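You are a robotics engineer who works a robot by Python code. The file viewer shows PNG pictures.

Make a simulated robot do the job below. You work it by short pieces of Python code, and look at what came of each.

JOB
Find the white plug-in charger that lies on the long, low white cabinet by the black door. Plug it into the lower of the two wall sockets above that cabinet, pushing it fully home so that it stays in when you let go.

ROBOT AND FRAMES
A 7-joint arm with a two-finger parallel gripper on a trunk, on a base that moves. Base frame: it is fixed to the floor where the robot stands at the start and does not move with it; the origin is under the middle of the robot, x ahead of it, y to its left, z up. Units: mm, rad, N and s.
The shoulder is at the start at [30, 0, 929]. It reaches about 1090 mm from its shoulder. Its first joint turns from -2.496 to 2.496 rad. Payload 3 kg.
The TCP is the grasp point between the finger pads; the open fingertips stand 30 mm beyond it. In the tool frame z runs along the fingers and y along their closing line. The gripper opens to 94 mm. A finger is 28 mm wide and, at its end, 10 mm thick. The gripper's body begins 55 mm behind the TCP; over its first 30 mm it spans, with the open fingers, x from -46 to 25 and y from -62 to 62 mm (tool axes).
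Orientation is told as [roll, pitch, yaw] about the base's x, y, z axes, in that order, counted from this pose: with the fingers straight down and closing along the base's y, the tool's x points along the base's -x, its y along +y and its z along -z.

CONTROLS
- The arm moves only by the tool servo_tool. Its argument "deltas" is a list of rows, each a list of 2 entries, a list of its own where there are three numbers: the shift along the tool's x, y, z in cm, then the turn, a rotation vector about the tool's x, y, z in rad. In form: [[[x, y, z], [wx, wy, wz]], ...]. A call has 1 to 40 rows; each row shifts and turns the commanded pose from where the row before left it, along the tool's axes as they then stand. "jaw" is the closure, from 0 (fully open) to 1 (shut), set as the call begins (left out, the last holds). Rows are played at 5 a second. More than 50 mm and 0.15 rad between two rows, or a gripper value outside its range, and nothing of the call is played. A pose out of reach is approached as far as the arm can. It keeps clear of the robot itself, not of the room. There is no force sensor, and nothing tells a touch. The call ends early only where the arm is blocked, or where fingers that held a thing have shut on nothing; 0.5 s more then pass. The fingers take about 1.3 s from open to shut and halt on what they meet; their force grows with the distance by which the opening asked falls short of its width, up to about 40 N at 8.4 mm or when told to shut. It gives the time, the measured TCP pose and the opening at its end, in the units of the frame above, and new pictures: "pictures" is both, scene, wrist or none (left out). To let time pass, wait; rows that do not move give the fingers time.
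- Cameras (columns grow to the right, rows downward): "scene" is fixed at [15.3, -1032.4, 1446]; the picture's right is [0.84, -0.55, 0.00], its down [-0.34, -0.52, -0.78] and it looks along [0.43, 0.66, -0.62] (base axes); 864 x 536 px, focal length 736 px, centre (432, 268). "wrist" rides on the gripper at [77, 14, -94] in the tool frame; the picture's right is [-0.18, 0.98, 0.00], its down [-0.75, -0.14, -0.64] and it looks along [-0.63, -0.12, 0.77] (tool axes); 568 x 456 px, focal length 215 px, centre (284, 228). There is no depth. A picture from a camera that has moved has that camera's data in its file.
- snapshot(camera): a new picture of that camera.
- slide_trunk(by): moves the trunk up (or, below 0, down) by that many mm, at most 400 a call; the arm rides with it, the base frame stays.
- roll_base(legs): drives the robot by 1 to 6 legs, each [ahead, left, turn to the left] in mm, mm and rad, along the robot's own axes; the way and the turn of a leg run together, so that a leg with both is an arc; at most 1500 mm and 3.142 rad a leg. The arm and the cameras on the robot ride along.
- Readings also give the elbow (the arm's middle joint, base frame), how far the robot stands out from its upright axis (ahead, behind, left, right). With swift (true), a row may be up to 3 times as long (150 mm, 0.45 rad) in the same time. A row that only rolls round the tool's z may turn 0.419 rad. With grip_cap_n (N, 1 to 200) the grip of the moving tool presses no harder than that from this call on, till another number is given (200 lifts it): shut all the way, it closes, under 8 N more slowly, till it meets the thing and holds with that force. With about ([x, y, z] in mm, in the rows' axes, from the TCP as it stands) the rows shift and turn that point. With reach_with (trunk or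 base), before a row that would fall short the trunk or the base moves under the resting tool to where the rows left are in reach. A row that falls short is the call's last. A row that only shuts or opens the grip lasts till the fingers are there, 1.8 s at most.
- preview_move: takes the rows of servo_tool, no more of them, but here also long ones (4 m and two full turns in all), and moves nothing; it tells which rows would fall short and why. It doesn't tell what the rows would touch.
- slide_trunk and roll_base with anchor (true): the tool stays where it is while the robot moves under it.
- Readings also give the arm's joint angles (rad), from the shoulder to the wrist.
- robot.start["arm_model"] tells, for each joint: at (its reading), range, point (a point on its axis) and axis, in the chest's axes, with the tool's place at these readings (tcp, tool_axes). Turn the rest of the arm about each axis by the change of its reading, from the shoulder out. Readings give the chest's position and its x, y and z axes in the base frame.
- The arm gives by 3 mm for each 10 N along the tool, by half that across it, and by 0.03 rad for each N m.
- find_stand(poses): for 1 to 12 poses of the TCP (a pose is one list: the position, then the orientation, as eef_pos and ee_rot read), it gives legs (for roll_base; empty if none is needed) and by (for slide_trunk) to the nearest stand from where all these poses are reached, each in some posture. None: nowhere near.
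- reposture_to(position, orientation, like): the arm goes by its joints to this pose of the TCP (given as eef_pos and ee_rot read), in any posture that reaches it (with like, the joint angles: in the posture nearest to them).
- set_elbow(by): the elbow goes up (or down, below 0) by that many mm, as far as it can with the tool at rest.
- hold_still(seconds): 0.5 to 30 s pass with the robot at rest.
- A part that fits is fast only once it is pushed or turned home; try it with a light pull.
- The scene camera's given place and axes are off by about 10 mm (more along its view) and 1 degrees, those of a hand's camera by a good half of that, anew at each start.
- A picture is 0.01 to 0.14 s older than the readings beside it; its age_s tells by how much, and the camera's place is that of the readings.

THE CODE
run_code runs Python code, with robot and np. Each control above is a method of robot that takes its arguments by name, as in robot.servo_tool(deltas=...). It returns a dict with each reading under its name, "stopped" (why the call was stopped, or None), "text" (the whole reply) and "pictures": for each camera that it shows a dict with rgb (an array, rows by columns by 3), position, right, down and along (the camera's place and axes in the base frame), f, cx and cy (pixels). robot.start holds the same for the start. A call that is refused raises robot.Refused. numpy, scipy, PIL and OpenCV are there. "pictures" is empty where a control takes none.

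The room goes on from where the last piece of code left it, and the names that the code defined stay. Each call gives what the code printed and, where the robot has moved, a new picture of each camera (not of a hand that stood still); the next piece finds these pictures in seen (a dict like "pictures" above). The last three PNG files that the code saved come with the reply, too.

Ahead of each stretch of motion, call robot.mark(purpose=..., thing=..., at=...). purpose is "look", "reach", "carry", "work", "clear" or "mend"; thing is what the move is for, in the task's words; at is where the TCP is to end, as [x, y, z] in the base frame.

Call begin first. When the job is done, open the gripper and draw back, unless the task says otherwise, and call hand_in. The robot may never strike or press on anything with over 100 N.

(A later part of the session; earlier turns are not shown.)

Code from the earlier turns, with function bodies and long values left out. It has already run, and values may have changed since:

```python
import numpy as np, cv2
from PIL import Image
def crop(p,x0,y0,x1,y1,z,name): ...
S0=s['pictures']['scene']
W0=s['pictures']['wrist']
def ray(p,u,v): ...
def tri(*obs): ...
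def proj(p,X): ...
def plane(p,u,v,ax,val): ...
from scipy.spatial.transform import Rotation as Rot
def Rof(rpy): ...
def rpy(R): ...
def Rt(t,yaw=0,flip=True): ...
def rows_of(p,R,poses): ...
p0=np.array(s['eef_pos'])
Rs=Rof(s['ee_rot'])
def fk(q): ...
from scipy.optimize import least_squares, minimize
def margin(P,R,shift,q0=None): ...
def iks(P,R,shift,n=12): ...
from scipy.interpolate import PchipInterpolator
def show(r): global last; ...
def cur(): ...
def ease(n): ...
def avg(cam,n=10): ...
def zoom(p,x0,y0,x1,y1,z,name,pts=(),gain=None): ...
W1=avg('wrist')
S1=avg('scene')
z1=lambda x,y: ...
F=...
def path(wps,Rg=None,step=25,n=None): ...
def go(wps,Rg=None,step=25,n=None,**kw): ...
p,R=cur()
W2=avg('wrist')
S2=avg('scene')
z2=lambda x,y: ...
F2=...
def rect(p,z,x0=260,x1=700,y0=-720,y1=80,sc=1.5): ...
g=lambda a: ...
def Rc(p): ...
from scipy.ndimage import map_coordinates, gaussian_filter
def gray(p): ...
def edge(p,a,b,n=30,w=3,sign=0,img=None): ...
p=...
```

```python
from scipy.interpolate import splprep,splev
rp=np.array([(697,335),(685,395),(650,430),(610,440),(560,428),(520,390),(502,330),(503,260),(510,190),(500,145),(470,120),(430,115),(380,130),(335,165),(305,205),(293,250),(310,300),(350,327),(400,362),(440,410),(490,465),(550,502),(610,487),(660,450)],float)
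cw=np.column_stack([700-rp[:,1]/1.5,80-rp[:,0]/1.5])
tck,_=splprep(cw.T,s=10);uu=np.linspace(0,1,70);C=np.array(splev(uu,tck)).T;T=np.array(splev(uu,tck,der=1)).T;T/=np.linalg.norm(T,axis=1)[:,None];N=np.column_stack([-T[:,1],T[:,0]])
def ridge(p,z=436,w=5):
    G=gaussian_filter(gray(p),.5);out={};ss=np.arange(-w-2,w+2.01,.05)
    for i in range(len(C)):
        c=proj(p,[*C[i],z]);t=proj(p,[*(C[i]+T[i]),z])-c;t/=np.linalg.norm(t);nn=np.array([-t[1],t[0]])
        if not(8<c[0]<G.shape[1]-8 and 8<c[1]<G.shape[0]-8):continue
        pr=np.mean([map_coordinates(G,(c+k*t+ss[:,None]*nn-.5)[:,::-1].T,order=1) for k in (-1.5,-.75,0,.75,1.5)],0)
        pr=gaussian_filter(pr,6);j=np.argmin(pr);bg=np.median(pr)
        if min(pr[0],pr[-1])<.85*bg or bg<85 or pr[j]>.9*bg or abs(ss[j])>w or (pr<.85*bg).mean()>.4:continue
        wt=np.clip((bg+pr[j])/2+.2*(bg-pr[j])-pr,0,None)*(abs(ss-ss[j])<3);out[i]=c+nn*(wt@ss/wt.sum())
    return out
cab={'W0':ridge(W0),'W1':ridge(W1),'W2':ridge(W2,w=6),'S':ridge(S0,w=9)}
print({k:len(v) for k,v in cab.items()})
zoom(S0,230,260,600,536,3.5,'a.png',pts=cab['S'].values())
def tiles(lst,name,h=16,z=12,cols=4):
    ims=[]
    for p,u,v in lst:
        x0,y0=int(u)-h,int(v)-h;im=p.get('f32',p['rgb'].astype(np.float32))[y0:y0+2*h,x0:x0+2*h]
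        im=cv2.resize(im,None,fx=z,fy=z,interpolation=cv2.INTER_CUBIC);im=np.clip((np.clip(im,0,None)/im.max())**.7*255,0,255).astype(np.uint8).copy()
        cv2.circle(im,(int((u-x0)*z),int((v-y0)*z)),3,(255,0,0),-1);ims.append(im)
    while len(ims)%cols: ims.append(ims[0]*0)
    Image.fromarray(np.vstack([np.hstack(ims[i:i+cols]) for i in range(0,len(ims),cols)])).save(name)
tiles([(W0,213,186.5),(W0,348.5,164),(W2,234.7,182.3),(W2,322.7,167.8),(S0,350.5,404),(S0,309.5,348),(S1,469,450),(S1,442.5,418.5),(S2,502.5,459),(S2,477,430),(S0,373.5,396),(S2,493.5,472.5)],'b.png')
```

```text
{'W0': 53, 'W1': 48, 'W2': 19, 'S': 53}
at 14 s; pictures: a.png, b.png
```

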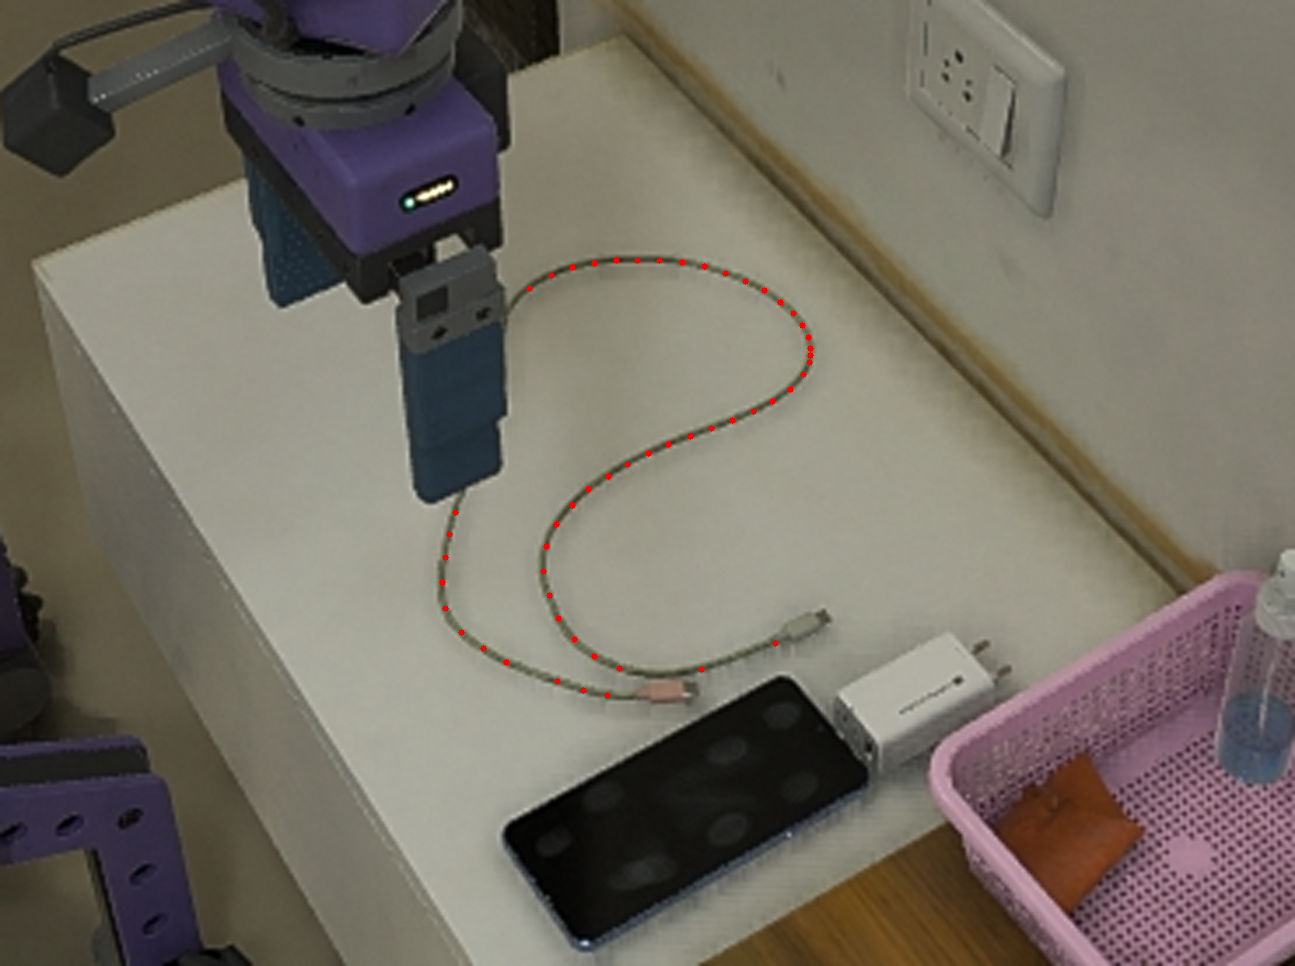

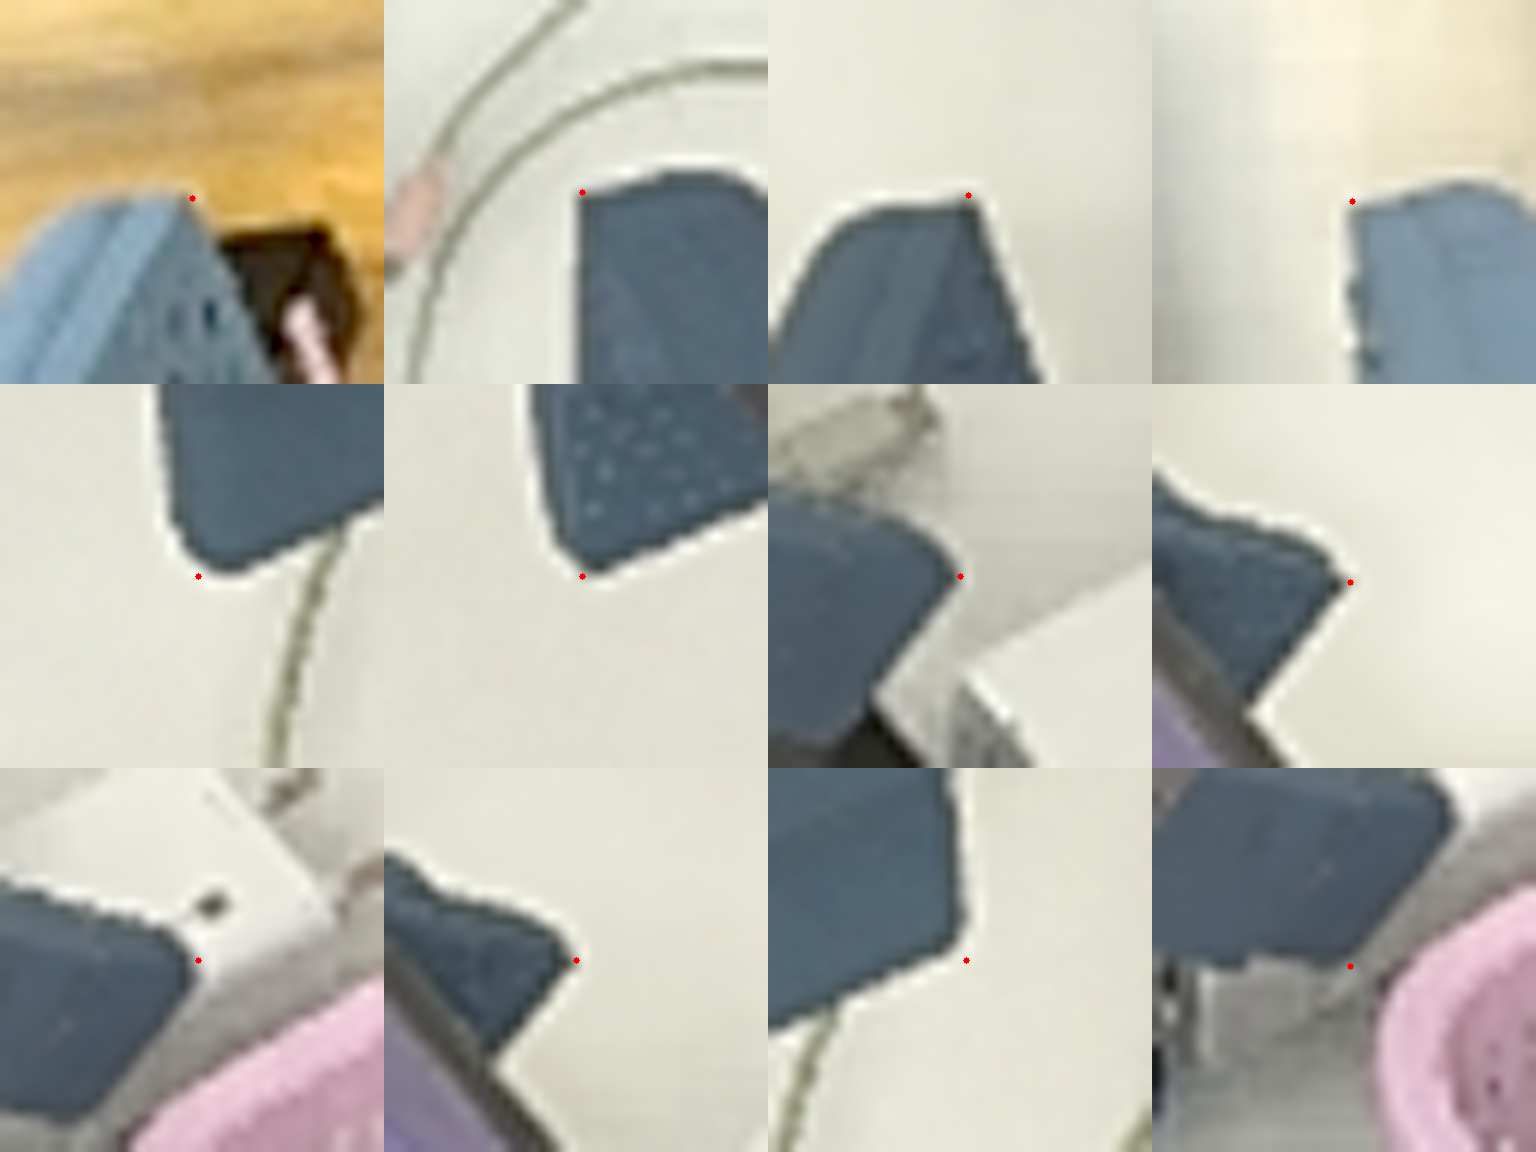

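```python
WV={'W0':W0,'W1':W1,'W2':W2}
RCT=Rot.from_matrix([p['R'].T@Rc(p) for p in WV.values()]).mean().as_matrix();PCT=np.array([77,14,-94.])
def lin(p,a,b,n=12,w=3): return edge(p,a,b,n,w)
LINES={'wall':{'ax':0,'W1':lin(W1,(4,111),(290,49)),'W2':lin(W2,(4,110.5),(295,40.5)),'W0':lin(W0,(305,239.5),(355,233.5),4,2),'S':lin(S0,(412,274),(560,422.5),12,2)},
 'front':{'ax':0,'W0':lin(W0,(170,131.5),(550,63)),'W1':np.vstack([lin(W1,(5,349),(95,343),5),lin(W1,(465,317),(562,311),5)]),'W2':np.vstack([lin(W2,(5,446.5),(35,446.5),3),lin(W2,(525,447),(562,447),3)]),'S':lin(S0,(245,343),(360,529))},
 'end':{'ax':1,'W0':lin(W0,(555,72),(484,212),8),'S':np.vstack([lin(S0,(246,332.5),(297,312),4),lin(S0,(380,280.5),(388,277),2)])}}
for k,L in LINES.items():
    for v,e in L.items():
        if v!='ax':
            c=e-e.mean(0);print(k,v,np.linalg.svd(c)[1][1]/np.sqrt(len(e)))
q=lambda x,y:(x/2.5,y/2.5)
PTS={k:{'S':F[k][0],'W0':F[k][1],'W1':F[k][2],'W2':F2[k],'sig':{'logo':.25,'pl':.4,'pr':.4}.get(k,.8)} for k in F2}
PTS['disc']={'S':(230+1190/3.5,260+856/3.5),'W0':(130+617/4.5,140+372/4.5),'W1':q(953,232),'W2':q(1078,249),'sig':.7}
PTS['orange']={'S':(230+1143/3.5,260+831/3.5),'W0':(215+394/7,110+760/7),'W1':q(924,251),'W2':q(1034,282),'sig':.7}
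PTS['usb']={'S':(230+828/3.5,260+616/3.5),'W0':(333.5,196),'W1':q(585,402),'sig':.7}
TIPS=[('S','W0',47,(310.3,348)),('S','W1',-30,(442.3,418.5)),('S','W2',-30,(477,430)),('W0','W0',-47,(212.5,186)),('W0','W0',47,(348.5,164)),('W2','W2',-30,(235.2,182.8)),('W2','W2',30,(322.4,168.2))]
def mk(P,R,b): return {'position':P,'right':R[:,0],'down':R[:,1],'along':R[:,2],'f':b['f'],'cx':b['cx'],'cy':b['cy'],'rgb':b['rgb'],**({'f32':b['f32']} if 'f32' in b else {})}
def ortho(M): u,_,v=np.linalg.svd(M);return u@v
def toolprior(p):
    R=ortho(p['R']+Rc(p)@RCT.T);return (p['tcp']+p['position']-R@PCT)/2,R
ex=lambda v:Rot.from_rotvec(v).as_matrix()
def planes(c,uv,ax,val):
    uv=np.atleast_2d(uv);d=c['along']+np.outer((uv[:,0]-c['cx'])/c['f'],c['right'])+np.outer((uv[:,1]-c['cy'])/c['f'],c['down'])
    t=(val-c['position'][ax])/d[:,ax];return c['position']+d*t[:,None],c['f']/t
class Pack:
    def __init__(s,d): s.k=list(d);s.n=[np.size(d[k]) for k in s.k];s.x0=np.concatenate([np.ravel(d[k]).astype(float) for k in s.k])
    def __call__(s,x): return dict(zip(s.k,np.split(x,np.cumsum(s.n)[:-1])))
def cams(d):
    Rm=RCT@ex(d['m'][:3]*.01);Pm=PCT+RCT@(d['m'][3:]*[5,5,8]);c={};tl={}
    for k,p in WV.items():
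        P,R=toolprior(p);P=P+d['v'+k][:3]*.8;R=R@ex(d['v'+k][3:]*.002);tl[k]=(P,R);c[k]=mk(P+R@Pm,R@Rm,p)
    R=ortho(Rc(S0));c['S']=mk(S0['position']+R@(d['s'][3:]*[10,10,16]),R@ex(d['s'][:3]*.017),S0)
    return c,tl,Pm,Rm
def res_base(d,c,tl):
    r=[d['m'],d['s']]+[d['v'+k] for k in WV]+[(d['tip']-[12.5,0,30])/[2,.7,1]]
    for k,o in PTS.items():
        for v in o:
            if v!='sig': r.append((proj(c[v],d['p'+k])-o[v])/o['sig'])
    for v,t,y,uv in TIPS:
        P,R=tl[t];r.append((proj(c[v],P+R@[d['tip'][0],y+np.sign(y)*d['tip'][1],d['tip'][2]])-uv)/.7)
    off=np.zeros((len(cab),len(C)));w=off.copy()
    for j,(v,o) in enumerate(cab.items()):
        i=np.array(list(o));X,sc=planes(c[v],np.array(list(o.values())),2,d['zt'][0]+1.6);off[j,i]=((X[:,:2]-C[i])*N[i]).sum(1);w[j,i]=sc/.5
    m=(off*w*w).sum(0)/((w*w).sum(0)+1e-9);r.append(((off-m)*w)[w>0])
    for k,L in LINES.items():
        for v,e in L.items():
            if v=='ax':continue
            X,sc=planes(c[v],e,2,d['zt'][0]);a=d['yaw'][0];n=np.array([[np.cos(a),np.sin(a)],[-np.sin(a),np.cos(a)]])[L['ax']]
            r.append(((X[:,:2]-[0,-280])@n-d['l'+k][0])*sc/1.0)
    return r
def solve(init,extra=None):
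    pk=Pack(init)
    def f(x):
        d=pk(x);c,tl,_,_=cams(d);return np.concatenate(res_base(d,c,tl)+(extra(d,c,tl) if extra else []))
    o=least_squares(f,pk.x0,loss='soft_l1',f_scale=2,x_scale='jac',max_nfev=40)
    sd=np.sqrt(np.diag(np.linalg.pinv(o.jac.T@o.jac)));print('rms',np.sqrt(np.mean(o.fun**2)),len(o.fun));return pk(o.x),pk(sd),o
init={'m':np.zeros(6),'s':np.zeros(6),**{'v'+k:np.zeros(6) for k in WV},'tip':[12.5,0,30],'zt':436,'yaw':0,'lwall':665,'lfront':280,'lend':340}
for k,o in PTS.items(): init['p'+k]=tri(*[({**WV,'S':S0}[v],*o[v]) for v in o if v!='sig'])[0]
D,SD,o=solve(init)
np.set_printoptions(precision=3)
for k in D: print(k,D[k],'+-',SD[k])
CM,TL,Pm,Rm=cams(D);print(Pm,TL['W2'][0])
```

```text
wall W1 0.025125942080838085
wall W2 0.03578188572185139
wall W0 0.013693058470661082
wall S 0.0373782082227884
front W0 0.06469951981095794
front W1 0.11156432335565425
front W2 0.7980458770158049
front S 0.053014831863661606
end W0 0.07617856271781849
end S 0.08137437448957542
rms 0.47648225260285254 392
m [ 1.01  -0.088 -0.825  0.536  1.637 -1.041] +- [0.207 0.169 0.375 0.085 0.194 0.257]
s [ 0.139  0.445  0.171 -0.119 -0.439 -0.734] +- [0.133 0.18  0.193 0.312 0.269 0.246]
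vW0 [ 0.236 -0.097 -0.41   0.002 -0.01  -0.125] +- [0.991 0.846 0.998 0.854 0.944 0.774]
vW1 [-0.85   0.192  0.858 -1.8   -0.475 -0.051] +- [0.816 0.696 0.768 1.045 0.891 0.682]
vW2 [ 0.582 -0.095 -0.446  1.925  0.781  0.275] +- [0.843 0.714 0.852 1.046 0.898 0.677]
tip [12.335  0.198 30.244] +- [0.864 0.492 0.984]
zt [428.376] +- [2.324]
yaw [-0.016] +- [0.004]
lwall [679.343] +- [1.919]
lfront [281.844] +- [1.233]
lend [363.944] +- [3.601]
pbl [ 487.862 -435.553  448.783] +- [1.49  1.064 3.599]
pbr [ 484.776 -474.158  456.687] +- [1.394 0.796 3.274]
pfl [ 552.863 -437.682  453.455] +- [2.407 1.22  4.19 ]
pfr [ 551.098 -475.128  455.394] +- [2.004 0.876 3.481]
ppl [ 571.979 -446.846  440.653] +- [1.745 0.849 2.917]
ppr [ 571.16  -465.237  441.623] +- [1.678 0.792 2.826]
plogo [ 537.048 -464.992  455.387] +- [1.337 0.677 2.446]
pdisc [ 569.742 -593.511  446.442] +- [1.607 1.073 2.544]
porange [ 558.098 -574.843  451.789] +- [1.571 1.015 2.581]
pusb [ 521.112 -383.713  430.39 ] +- [2.57  1.99  4.859]
[  75.601   16.461 -105.643] [ 477.253 -456.96   511.514]
at 14 s; pictures: none, as the robot has not moved
```

```python
c=CM['W2']
eL=edge(W2,z2(354,260),z2(380,480),10,2);eR=edge(W2,z2(601,225),z2(651,595),10,2)
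for e in (eL,eR):
    X,_=planes(c,e,2,454.5);print(np.polyfit(X[:,0]-505,X[:,1],1))
print('phone',planes(c,[z2(450,690),z2(620,667)],2,437)[0],'basket',planes(c,[q(1030,545),q(935,490)],2,500)[0])
r=go([[489,-455,492],[494,-454.8,464]],Rt(45,-0.018),step=9)
W3=avg('wrist');S3=avg('scene');print(toolprior(W3)[0],W3['position']-W3['R']@PCT)
zoom(W3,200,100,360,270,6,'a.png');zoom(S3,420,400,560,510,7,'c.png')
```

```text
[  -0.014 -436.906]
[  -0.007 -473.967]
phone [[ 481.979 -440.526  437.   ]
 [ 481.613 -467.967  437.   ]] basket [[ 465.657 -535.647  500.   ]
 [ 482.789 -516.105  500.   ]]
{'stopped': None, 't': 15.4, 'eef_pos': [494.7, -455.9, 463.3], 'ee_rot': [-0.005, 0.786, 3.12], 'opening': 59.9, 'joint angles': [0.998, 0.641, -0.136, 0.312, -0.639, -0.25, 3.023], 'robot x, y, heading': [-13.9, -170.4, -0.008], 'trunk travel left (down, up)': [-21.0, 369.0]}
[ 495.172 -456.258  464.18 ] [ 495.453 -456.594  465.042]
at 15 s; pictures: scene, wrist, a.png, c.png
```

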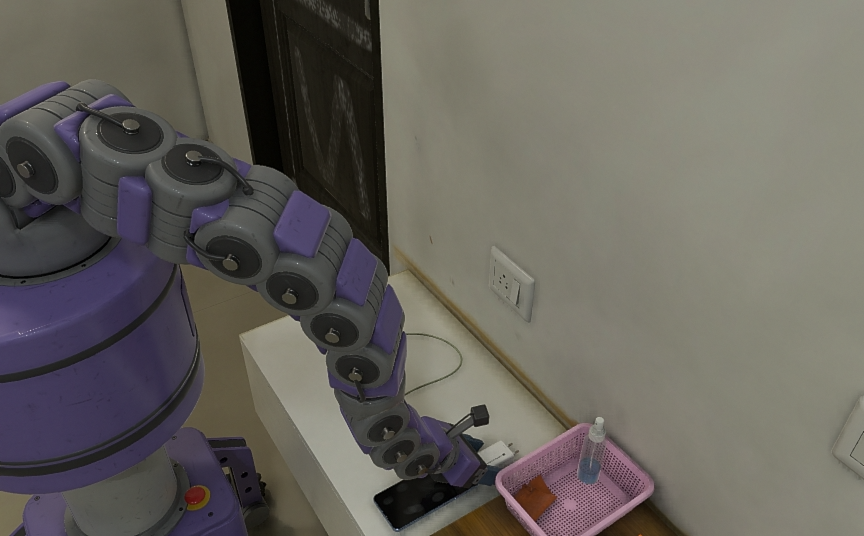

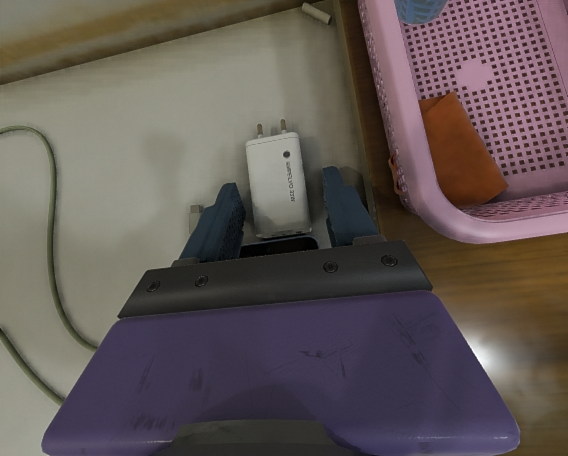

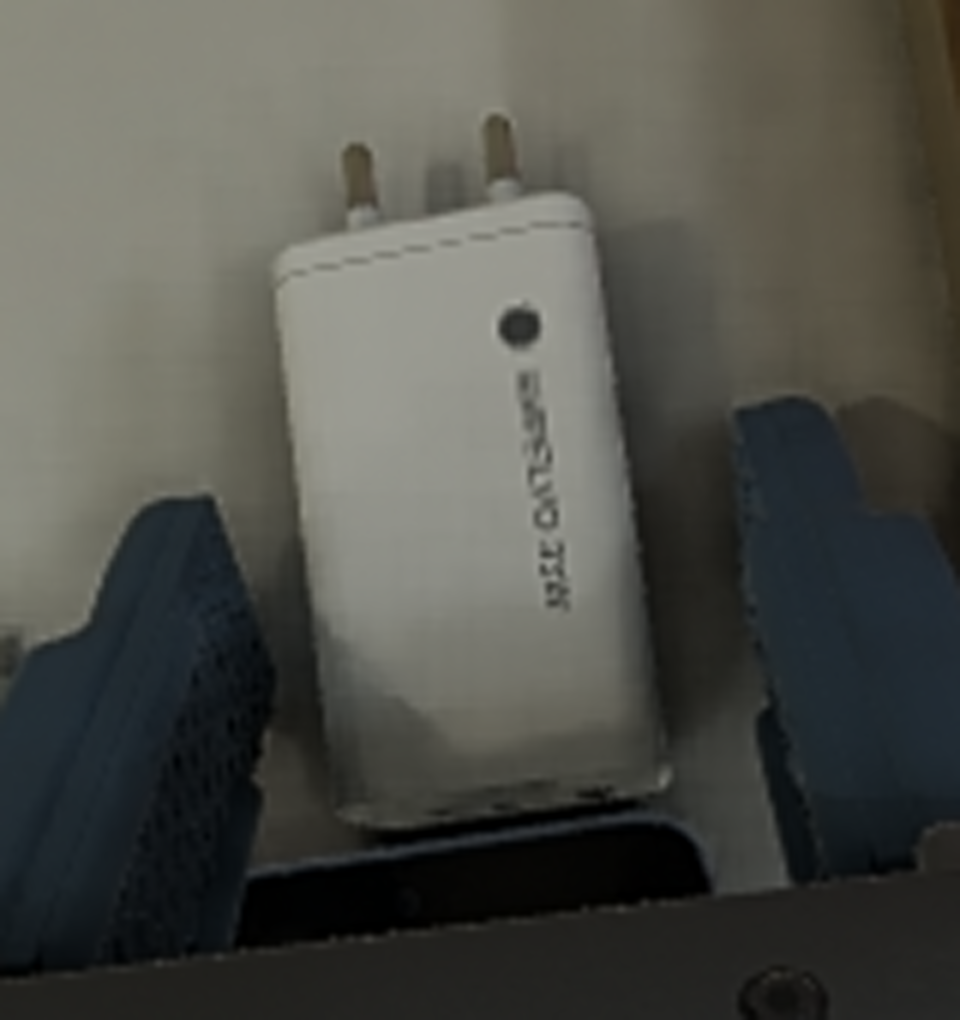

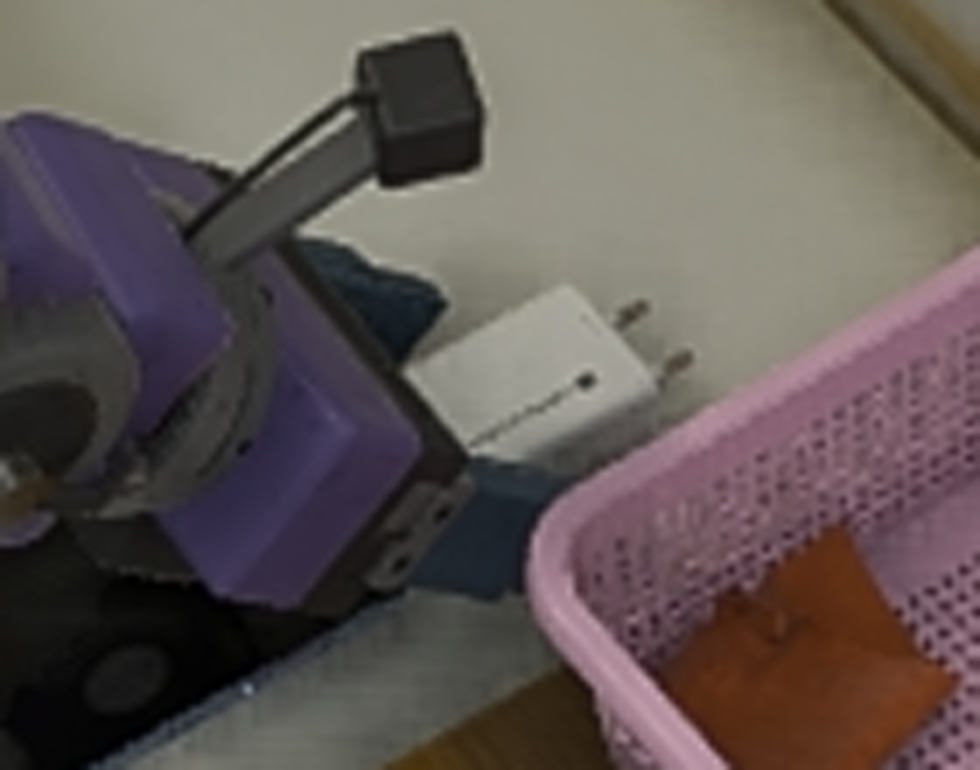

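```python
z3=lambda x,y:(200+x/6,100+y/6)
def blob(p,u,v,r,img=None,fr=.35):
    G=gray(p) if img is None else img
    for it in range(3):
        x0,y0=int(u-r-1),int(v-r-1);n=int(2*r+4);yy,xx=np.mgrid[y0:y0+n,x0:x0+n]+.5;g_=G[y0:y0+n,x0:x0+n];dd=np.hypot(xx-u,yy-v)
        bg=np.median(g_[(dd>r-1)&(dd<r+1)]);mn=g_[dd<r].min();w=np.clip(bg-fr*(bg-mn)-g_,0,None)*(dd<r);u,v=(w*xx).sum()/w.sum(),(w*yy).sum()/w.sum()
    return np.array([u,v])
WV['W3']=W3
PTS['logo']={'S':blob(S1,503.7,454.5,2),'W0':F['logo'][1],'W1':blob(W1,*F['logo'][2],3),'W2':blob(W2,*F2['logo'],4),'W3':blob(W3,*z3(519,326),5),'sig':.2}
PTS['pl']['W3']=z3(355,141);PTS['pr']['W3']=z3(496,113)
for k in ('bl','br','fl','fr'): PTS.pop(k);D.pop('p'+k)
PTS['disc']['W3']=(474.5,75);PTS['orange']['W3']=(454.5,90.5)
TIPS.append(('S','W3',-30,(420+448/7,400+304/7)))
D['vW3']=np.zeros(6);CM,TL,Pm,Rm=cams(D)
cab['W3']=ridge(CM['W3'],430,6);cab['W2']=ridge(CM['W2'],430,5)
LINES['wall']['W3']=lin(W3,(4,84.5),(295,8.5));LINES['front'].pop('W2')
D,SD,o=solve(D);CM,TL,Pm,Rm=cams(D)
# basket floor holes as tie points
G=gaussian_filter(gray(W3),1);from scipy.ndimage import minimum_filter
cand=[(x+.5,y+.5) for y,x in zip(*np.where((G==minimum_filter(G,5))&(G<.75*gaussian_filter(G,4)))) if 440<x<558 and 8<y<185]
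def match(ca,cb,X,ax=2,h=7,sc=3):
    o_=[i for i in range(3) if i!=ax];gr=np.arange(-h,h+.01,1/sc);A,B=np.meshgrid(gr,gr)
    def patch(c,dx,G):
        P=np.zeros(A.shape+(3,))+X;P[...,o_[0]]+=A+dx[0];P[...,o_[1]]+=B+dx[1];Dd=P-c['position'];zz=Dd@c['along']
        t=map_coordinates(G,[c['cy']+c['f']*(Dd@c['down'])/zz-.5,c['cx']+c['f']*(Dd@c['right'])/zz-.5],order=1);t=gaussian_filter(t,2);return (t-t.mean())/t.std()
    pa=patch(ca,(0,0),gray(ca));Gb=gray(cb);r=least_squares(lambda dx:(patch(cb,dx-1,Gb)-pa).ravel(),[1.,1.],diff_step=.03)
    Y=X.copy();Y[o_]+=r.x-1;return proj(cb,Y),1-np.mean(r.fun**2)/2,r.x-1
sel=[]
for u in cand:
    if all(np.hypot(u[0]-a[0],u[1]-a[1])>35 for a in sel):
        X=planes(CM['W3'],u,2,D['pdisc'][2])[0][0];m={v:match(CM['W3'],CM[v],X) for v in ('W1','W2','S')}
        if min(m['W1'][1],m['W2'][1])>.8:
            sel.append(u);k='h%d'%len(sel);PTS[k]={'W3':u,'sig':.2,**{v:a[0] for v,a in m.items() if a[1]>.75}};D['p'+k]=X;print(u,[(round(a[1],2),a[2]) for a in m.values()])
D,SD,o=solve(D);CM,TL,Pm,Rm=cams(D)
for k in D:
    if k[:2]!='ph':print(k,D[k],'+-',SD[k])
P,R=TL['W3'];print(Pm,P,rpy(R));print({k:R.T@(D['p'+k]-P) for k in('pl','pr','logo')})
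eL=edge(W3,z3(275,300),z3(308,580),10,2);eR=edge(W3,z3(598,250),z3(660,710),10,2)
for e in (eL,eR):
    X,_=planes(CM['W3'],e,2,D['plogo'][2]-1);print(np.polyfit(X[:,0]-505,X[:,1],1))
```

```text
rms 0.44461550865477095 373
(np.float64(460.5), np.float64(10.5)) [(np.float32(0.84), array([ 0.457, -0.505])), (np.float32(0.89), array([-0.203,  0.105])), (np.float32(0.84), array([ 0.397, -0.518]))]
(np.float64(514.5), np.float64(10.5)) [(np.float32(0.87), array([ 0.533, -0.73 ])), (np.float32(0.81), array([-0.214,  0.059])), (np.float32(0.83), array([ 0.462, -0.73 ]))]
(np.float64(486.5), np.float64(39.5)) [(np.float32(0.96), array([ 0.505, -0.703])), (np.float32(0.99), array([-0.033,  0.027])), (np.float32(0.91), array([ 0.577, -0.679]))]
(np.float64(541.5), np.float64(40.5)) [(np.float32(0.95), array([ 0.557, -0.984])), (np.float32(0.98), array([-0.058,  0.016])), (np.float32(0.86), array([ 0.515, -0.584]))]
(np.float64(443.5), np.float64(42.5)) [(np.float32(0.96), array([ 0.472, -0.464])), (np.float32(0.97), array([-0.083,  0.058])), (np.float32(0.91), array([ 0.505, -0.509]))]
(np.float64(513.5), np.float64(69.5)) [(np.float32(0.96), array([ 0.431, -0.888])), (np.float32(0.97), array([-0.018,  0.001])), (np.float32(0.93), array([ 0.578, -0.869]))]
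(np.float64(452.5), np.float64(76.5)) [(np.float32(0.97), array([ 0.314, -0.601])), (np.float32(0.99), array([-0.044,  0.054])), (np.float32(0.96), array([ 0.382, -0.582]))]
(np.float64(553.5), np.float64(76.5)) [(np.float32(0.82), array([ 0.371, -0.997])), (np.float32(0.8), array([-0.046,  0.05 ])), (np.float32(0.64), array([ 0.436, -0.804]))]
(np.float64(485.5), np.float64(98.5)) [(np.float32(0.96), array([ 0.241, -0.729])), (np.float32(0.97), array([-0.081,  0.026])), (np.float32(0.92), array([ 0.334, -0.809]))]
(np.float64(524.5), np.float64(105.5)) [(np.float32(0.94), array([ 0.239, -0.893])), (np.float32(0.97), array([-0.053,  0.01 ])), (np.float32(0.95), array([ 0.425, -0.897]))]
(np.float64(551.5), np.float64(132.5)) [(np.float32(0.95), array([ 0.136, -1.074])), (np.float32(0.97), array([-0.03 ,  0.036])), (np.float32(0.37), array([ 0.839, -0.422]))]
(np.float64(495.5), np.float64(135.5)) [(np.float32(0.93), array([ 0.146, -0.828])), (np.float32(0.91), array([-0.051, -0.058])), (np.float32(0.95), array([ 0.256, -0.755]))]
(np.float64(521.5), np.float64(162.5)) [(np.float32(0.95), array([-0.064, -0.895])), (np.float32(0.99), array([-0.052,  0.019])), (np.float32(0.02), array([ 0.209, -1.525]))]
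rms 0.41161641646277275 471
m [ 0.865  0.217 -1.008  0.429  1.544 -1.124] +- [0.198 0.148 0.361 0.08  0.18  0.254]
s [ 0.115  0.278 -0.03   0.111 -0.499 -0.821] +- [0.127 0.165 0.166 0.291 0.26  0.219]
vW0 [ 0.156 -0.554 -0.366  0.916  0.252 -0.453] +- [0.984 0.871 0.981 0.922 0.958 0.752]
vW1 [-0.599 -0.063  0.318 -0.051 -0.1   -0.381] +- [0.684 0.619 0.634 0.735 0.803 0.572]
vW2 [ 0.706  0.535 -0.057 -0.596  0.136  0.167] +- [0.648 0.609 0.641 0.779 0.771 0.576]
tip [12.692  0.278 30.286] +- [0.827 0.489 0.988]
zt [427.42] +- [2.177]
yaw [-0.011] +- [0.004]
lwall [679.775] +- [1.772]
lfront [281.155] +- [1.175]
lend [362.555] +- [3.318]
ppl [ 572.208 -446.769  441.134] +- [1.666 0.714 2.789]
ppr [ 571.411 -465.093  442.052] +- [1.573 0.636 2.66 ]
plogo [ 537.301 -464.851  455.349] +- [1.172 0.553 2.188]
pdisc [ 570.073 -593.544  447.229] +- [1.384 0.973 2.264]
porange [ 558.154 -574.768  453.619] +- [1.345 0.918 2.29 ]
pusb [ 521.157 -383.329  430.008] +- [2.499 1.949 4.762]
vW3 [-0.254  0.09   0.049 -0.012 -0.055  0.48 ] +- [0.665 0.604 0.698 0.741 0.757 0.571]
[  76.467   16.075 -105.855] [ 494.969 -456.185  464.219] [-0.006  0.787  3.119]
{'pl': array([ 37.98 , -10.779,  70.914]), 'pr': array([38.365,  7.553, 69.894]), 'logo': array([23.72 ,  7.901, 36.342])}
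[  -0.011 -436.932]
[  -0.014 -473.881]
at 15 s; pictures: none, as the robot has not moved
```

```python
r=robot.servo_tool(deltas=[[[0,0,0],[0,0,0]]],jaw=1.0);show(r)
W4=avg('wrist');S4=avg('scene')
zoom(W4,200,100,360,270,6,'a.png')
p,R=cur()
for wp in ([[494,-455,520],[505,-400,620],[520,-270,660]],):
    print(robot.preview_move(deltas=path(wp+[[560,-262,640],[612,-262,635]],Rt(45,-0.011)))['text'])
for x in (665,670,675): print(planes(CM['S'],[(500.1,282),(506.3,287.5),(500.5,278.2),(506.8,283.7),(504,276.2)],0,x)[0])
```

```text
{'stopped': None, 't': 16.7, 'eef_pos': [494.2, -455.8, 463.3], 'ee_rot': [-0.002, 0.785, 3.123], 'opening': 41.0, 'joint angles': [0.997, 0.641, -0.134, 0.312, -0.635, -0.25, 3.018], 'robot x, y, heading': [-13.9, -170.4, -0.008], 'trunk travel left (down, up)': [-21.0, 369.0]}
would fall short: row 6, 7, 8, 9, 10, 11 (row 6: joint 3, 7 at its end (1 is at the shoulder); short by 19.0 mm and 0.0 rad; another posture of the arm reaches the last pose; with reach_with the robot looks for a place from which the rows are in reach)
[[ 665.    -271.024  636.161]
 [ 665.    -288.741  635.947]
 [ 665.    -271.297  644.959]
 [ 665.    -289.196  644.85 ]
 [ 665.    -280.179  655.478]]
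[[ 670.    -265.141  629.865]
 [ 670.    -282.993  629.649]
 [ 670.    -265.415  638.73 ]
 [ 670.    -283.452  638.62 ]
 [ 670.    -274.366  649.33 ]]
[[ 675.    -259.258  623.569]
 [ 675.    -277.246  623.352]
 [ 675.    -259.534  632.502]
 [ 675.    -277.709  632.391]
 [ 675.    -268.553  643.182]]
at 17 s; pictures: scene, wrist, a.png
```

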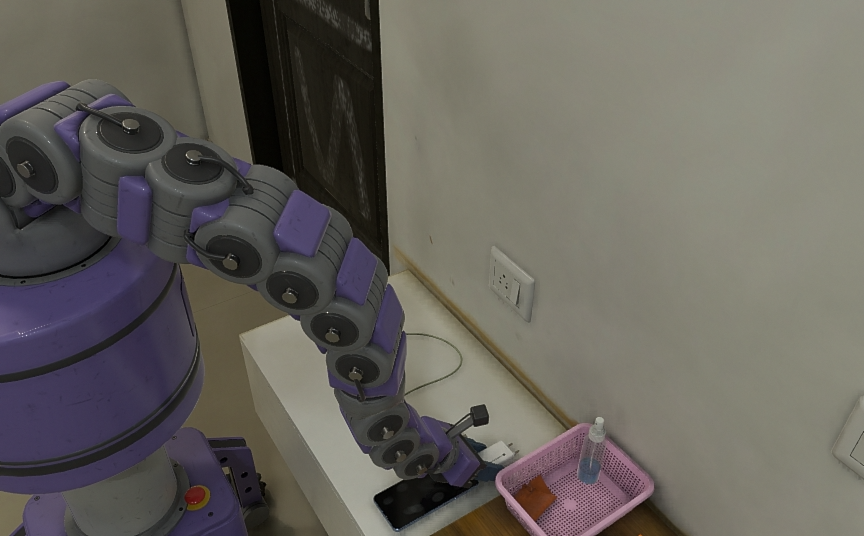

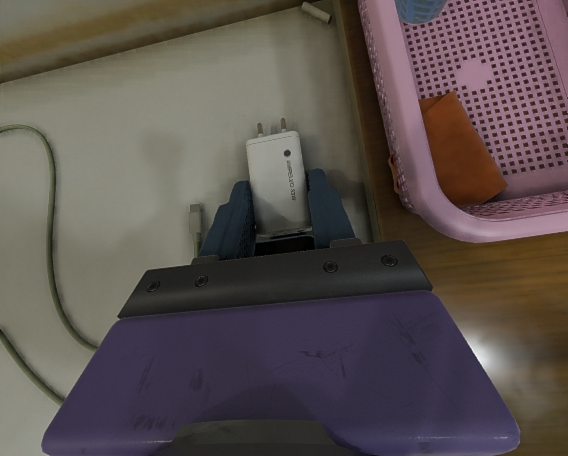

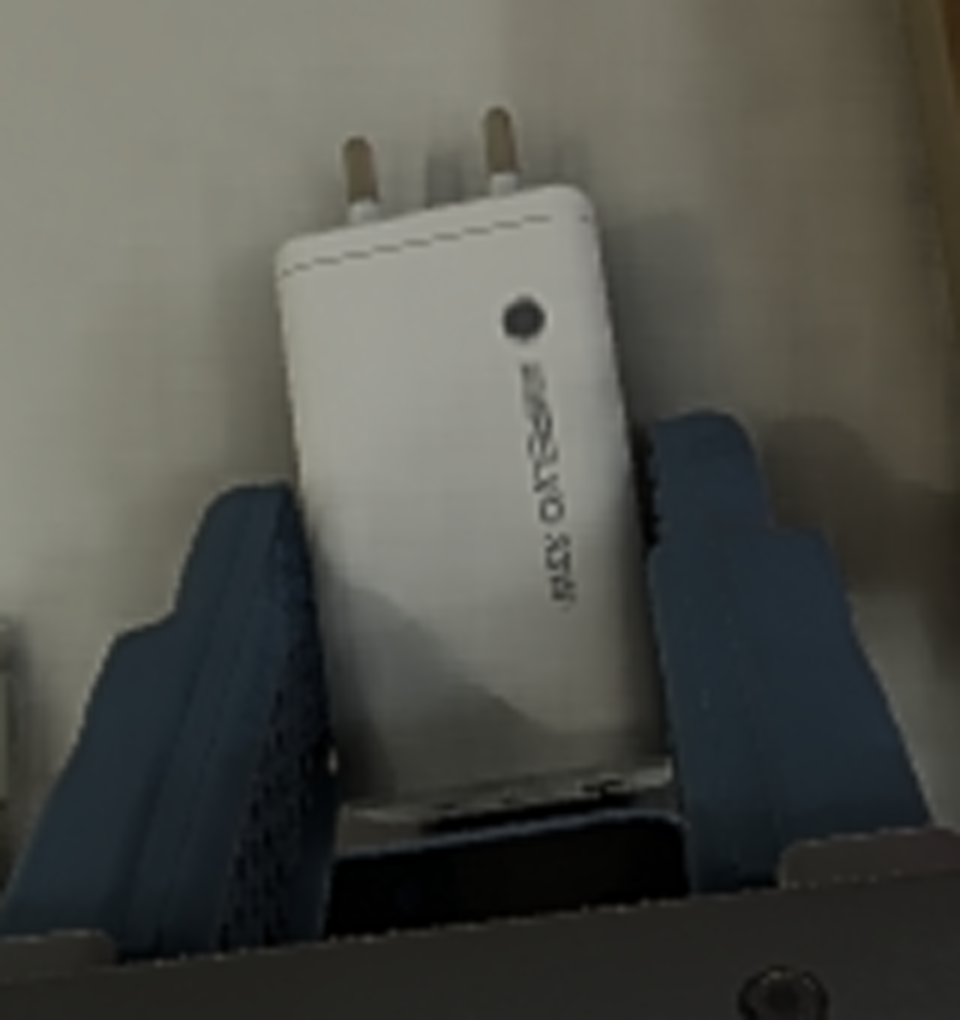

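```python
def gz(p,x0,y0,x1,y1,z,name,pts=(),gam=.55):
    pp={'rgb':p['rgb'],'f32':(np.clip(p.get('f32',p['rgb'].astype(np.float32)),0,255)/255)**gam*255};zoom(pp,x0,y0,x1,y1,z,name,pts,gain=1)
gz(W4,225,155,335,260,10,'a.png');gz(S4,455,425,530,495,14,'b.png');gz(S1,455,425,530,495,14,'c.png')
print(robot.snapshot(camera='wrist').keys())
```

```text
dict_keys(['stopped', 'text', 'taken', 'pictures'])
at 17 s; pictures: a.png, b.png, c.png
```

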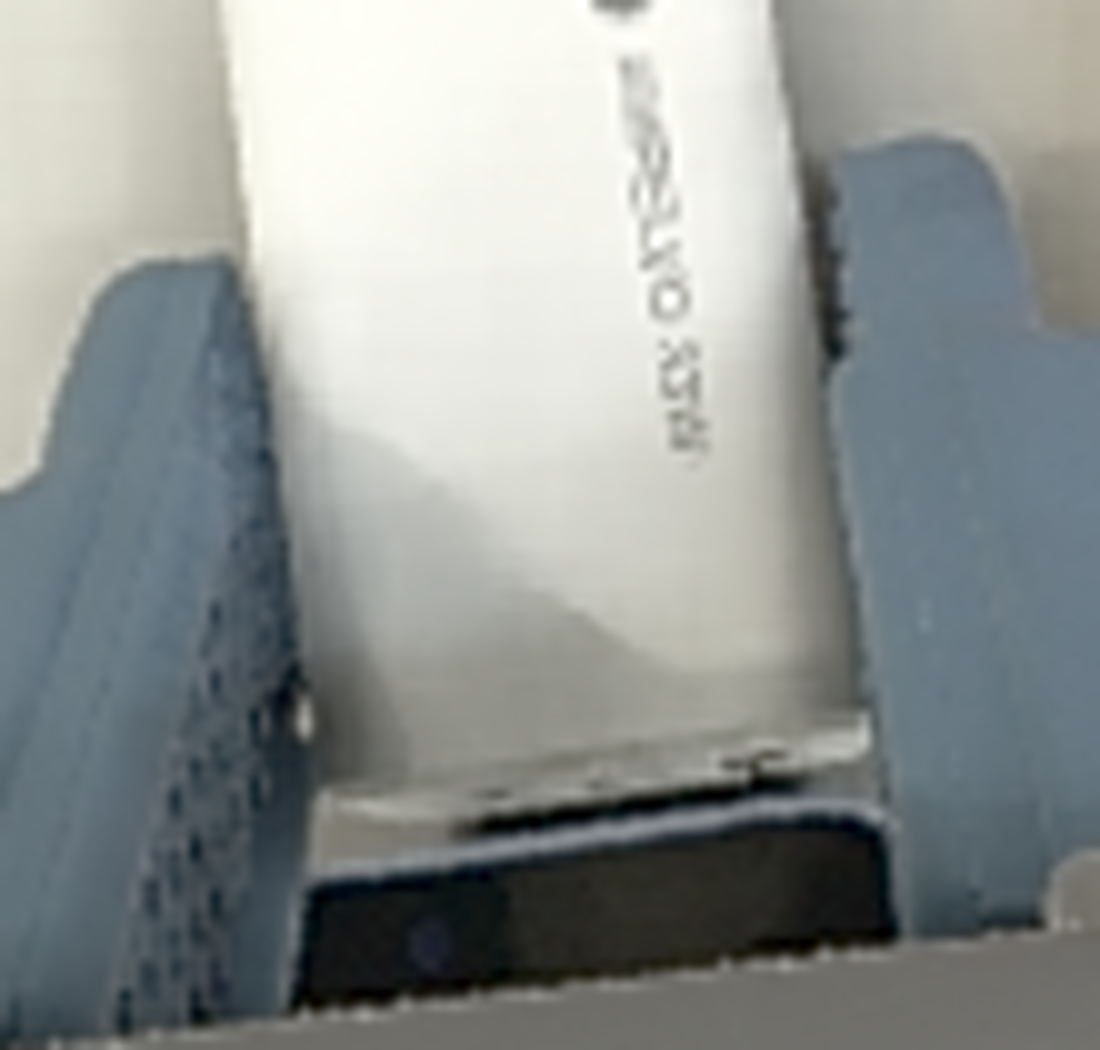

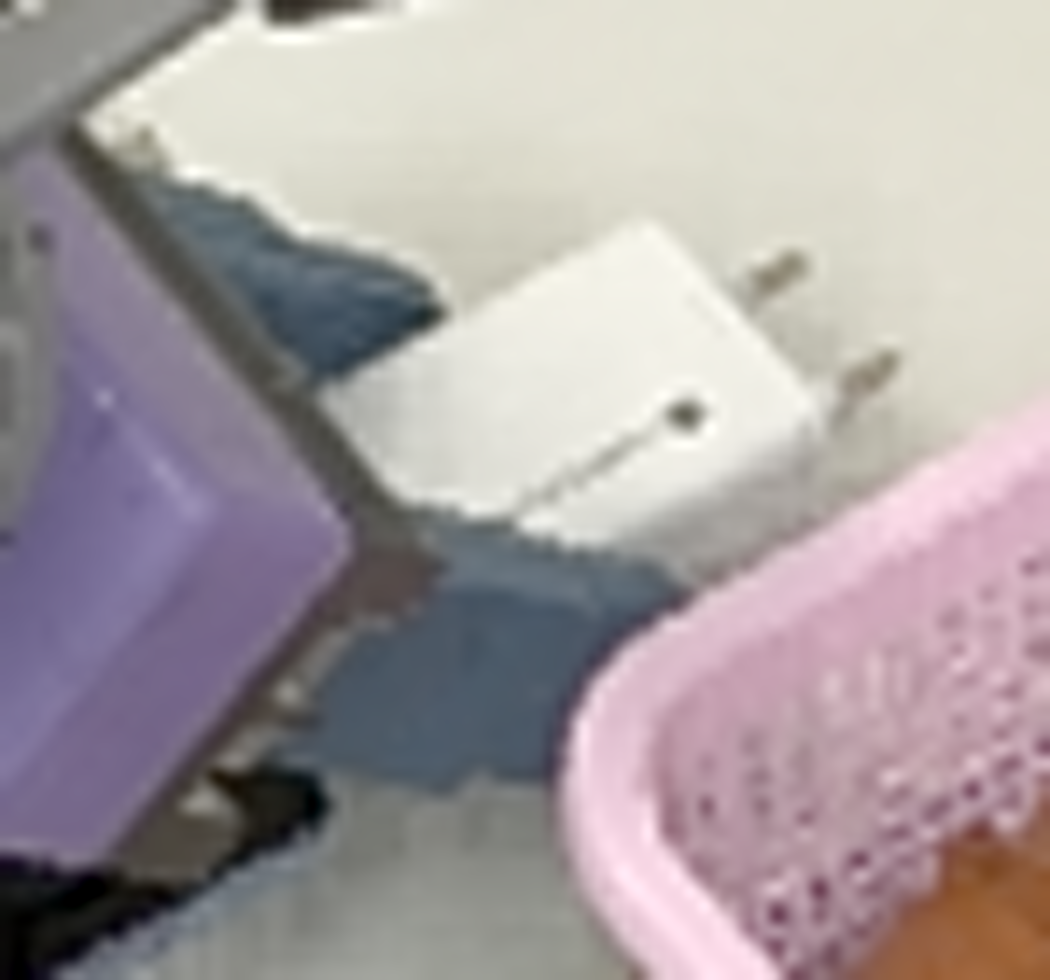

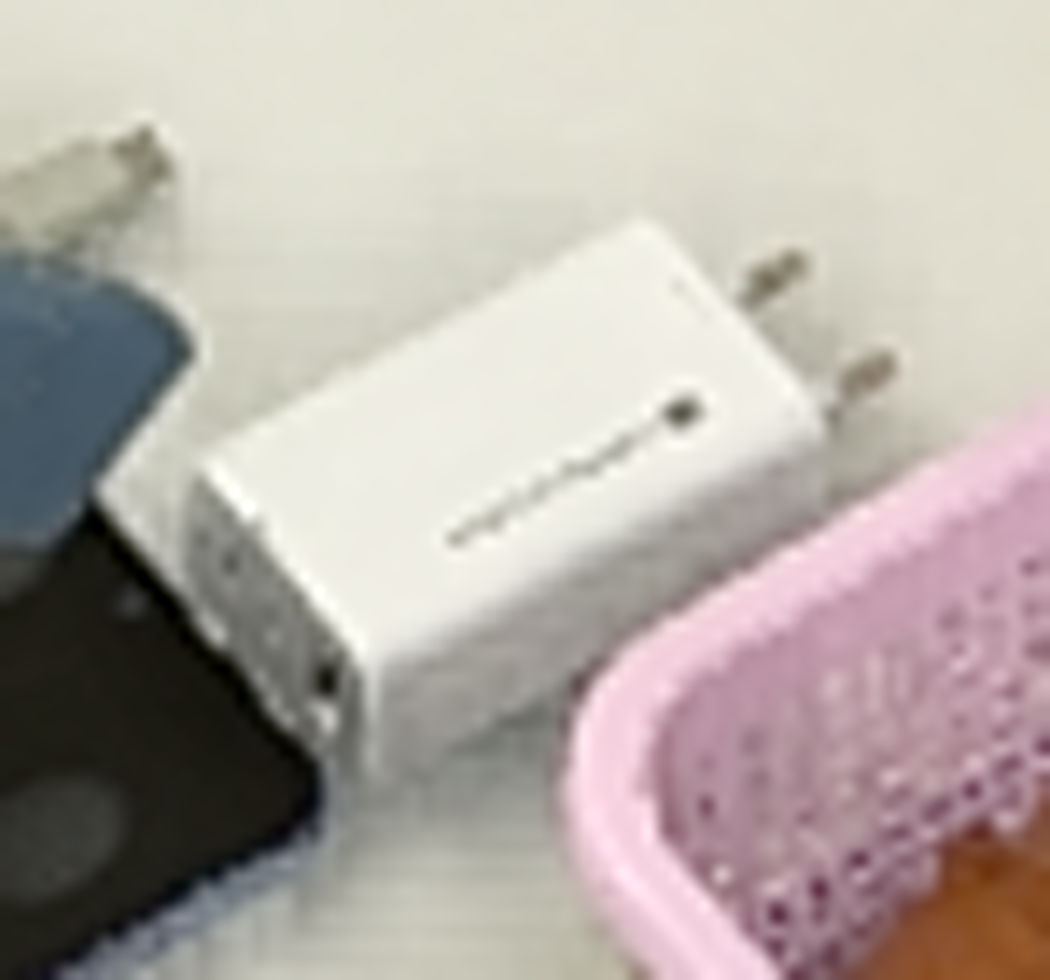

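```python
W4b=avg('wrist',20);print(np.abs(W4b['f32']-W4['f32'])[160:260,220:340].mean())
def gz2(lst,name,z=9,gam=.6,mx=110):
    ims=[]
    for p,x0,y0,x1,y1 in lst:
        im=cv2.resize(p.get('f32',p['rgb'].astype(np.float32))[y0:y1,x0:x1],None,fx=z,fy=z,interpolation=cv2.INTER_CUBIC);ims.append((np.clip(im/mx,0,1)**gam*255).astype(np.uint8))
    Image.fromarray(np.hstack(ims)).save(name)
gz2([(W0,165,175,232,275),(W1,190,175,252,275),(W4b,210,175,270,275)],'a.png',8,1,85)
gz2([(W0,340,155,400,255),(W1,312,155,365,255),(W4b,292,155,345,255)],'b.png',9,1,85)
gz2([(S0,290,300,390,410)],'c.png',9,1,90)
```

```text
1.305675
at 17 s; pictures: a.png, b.png, c.png
```

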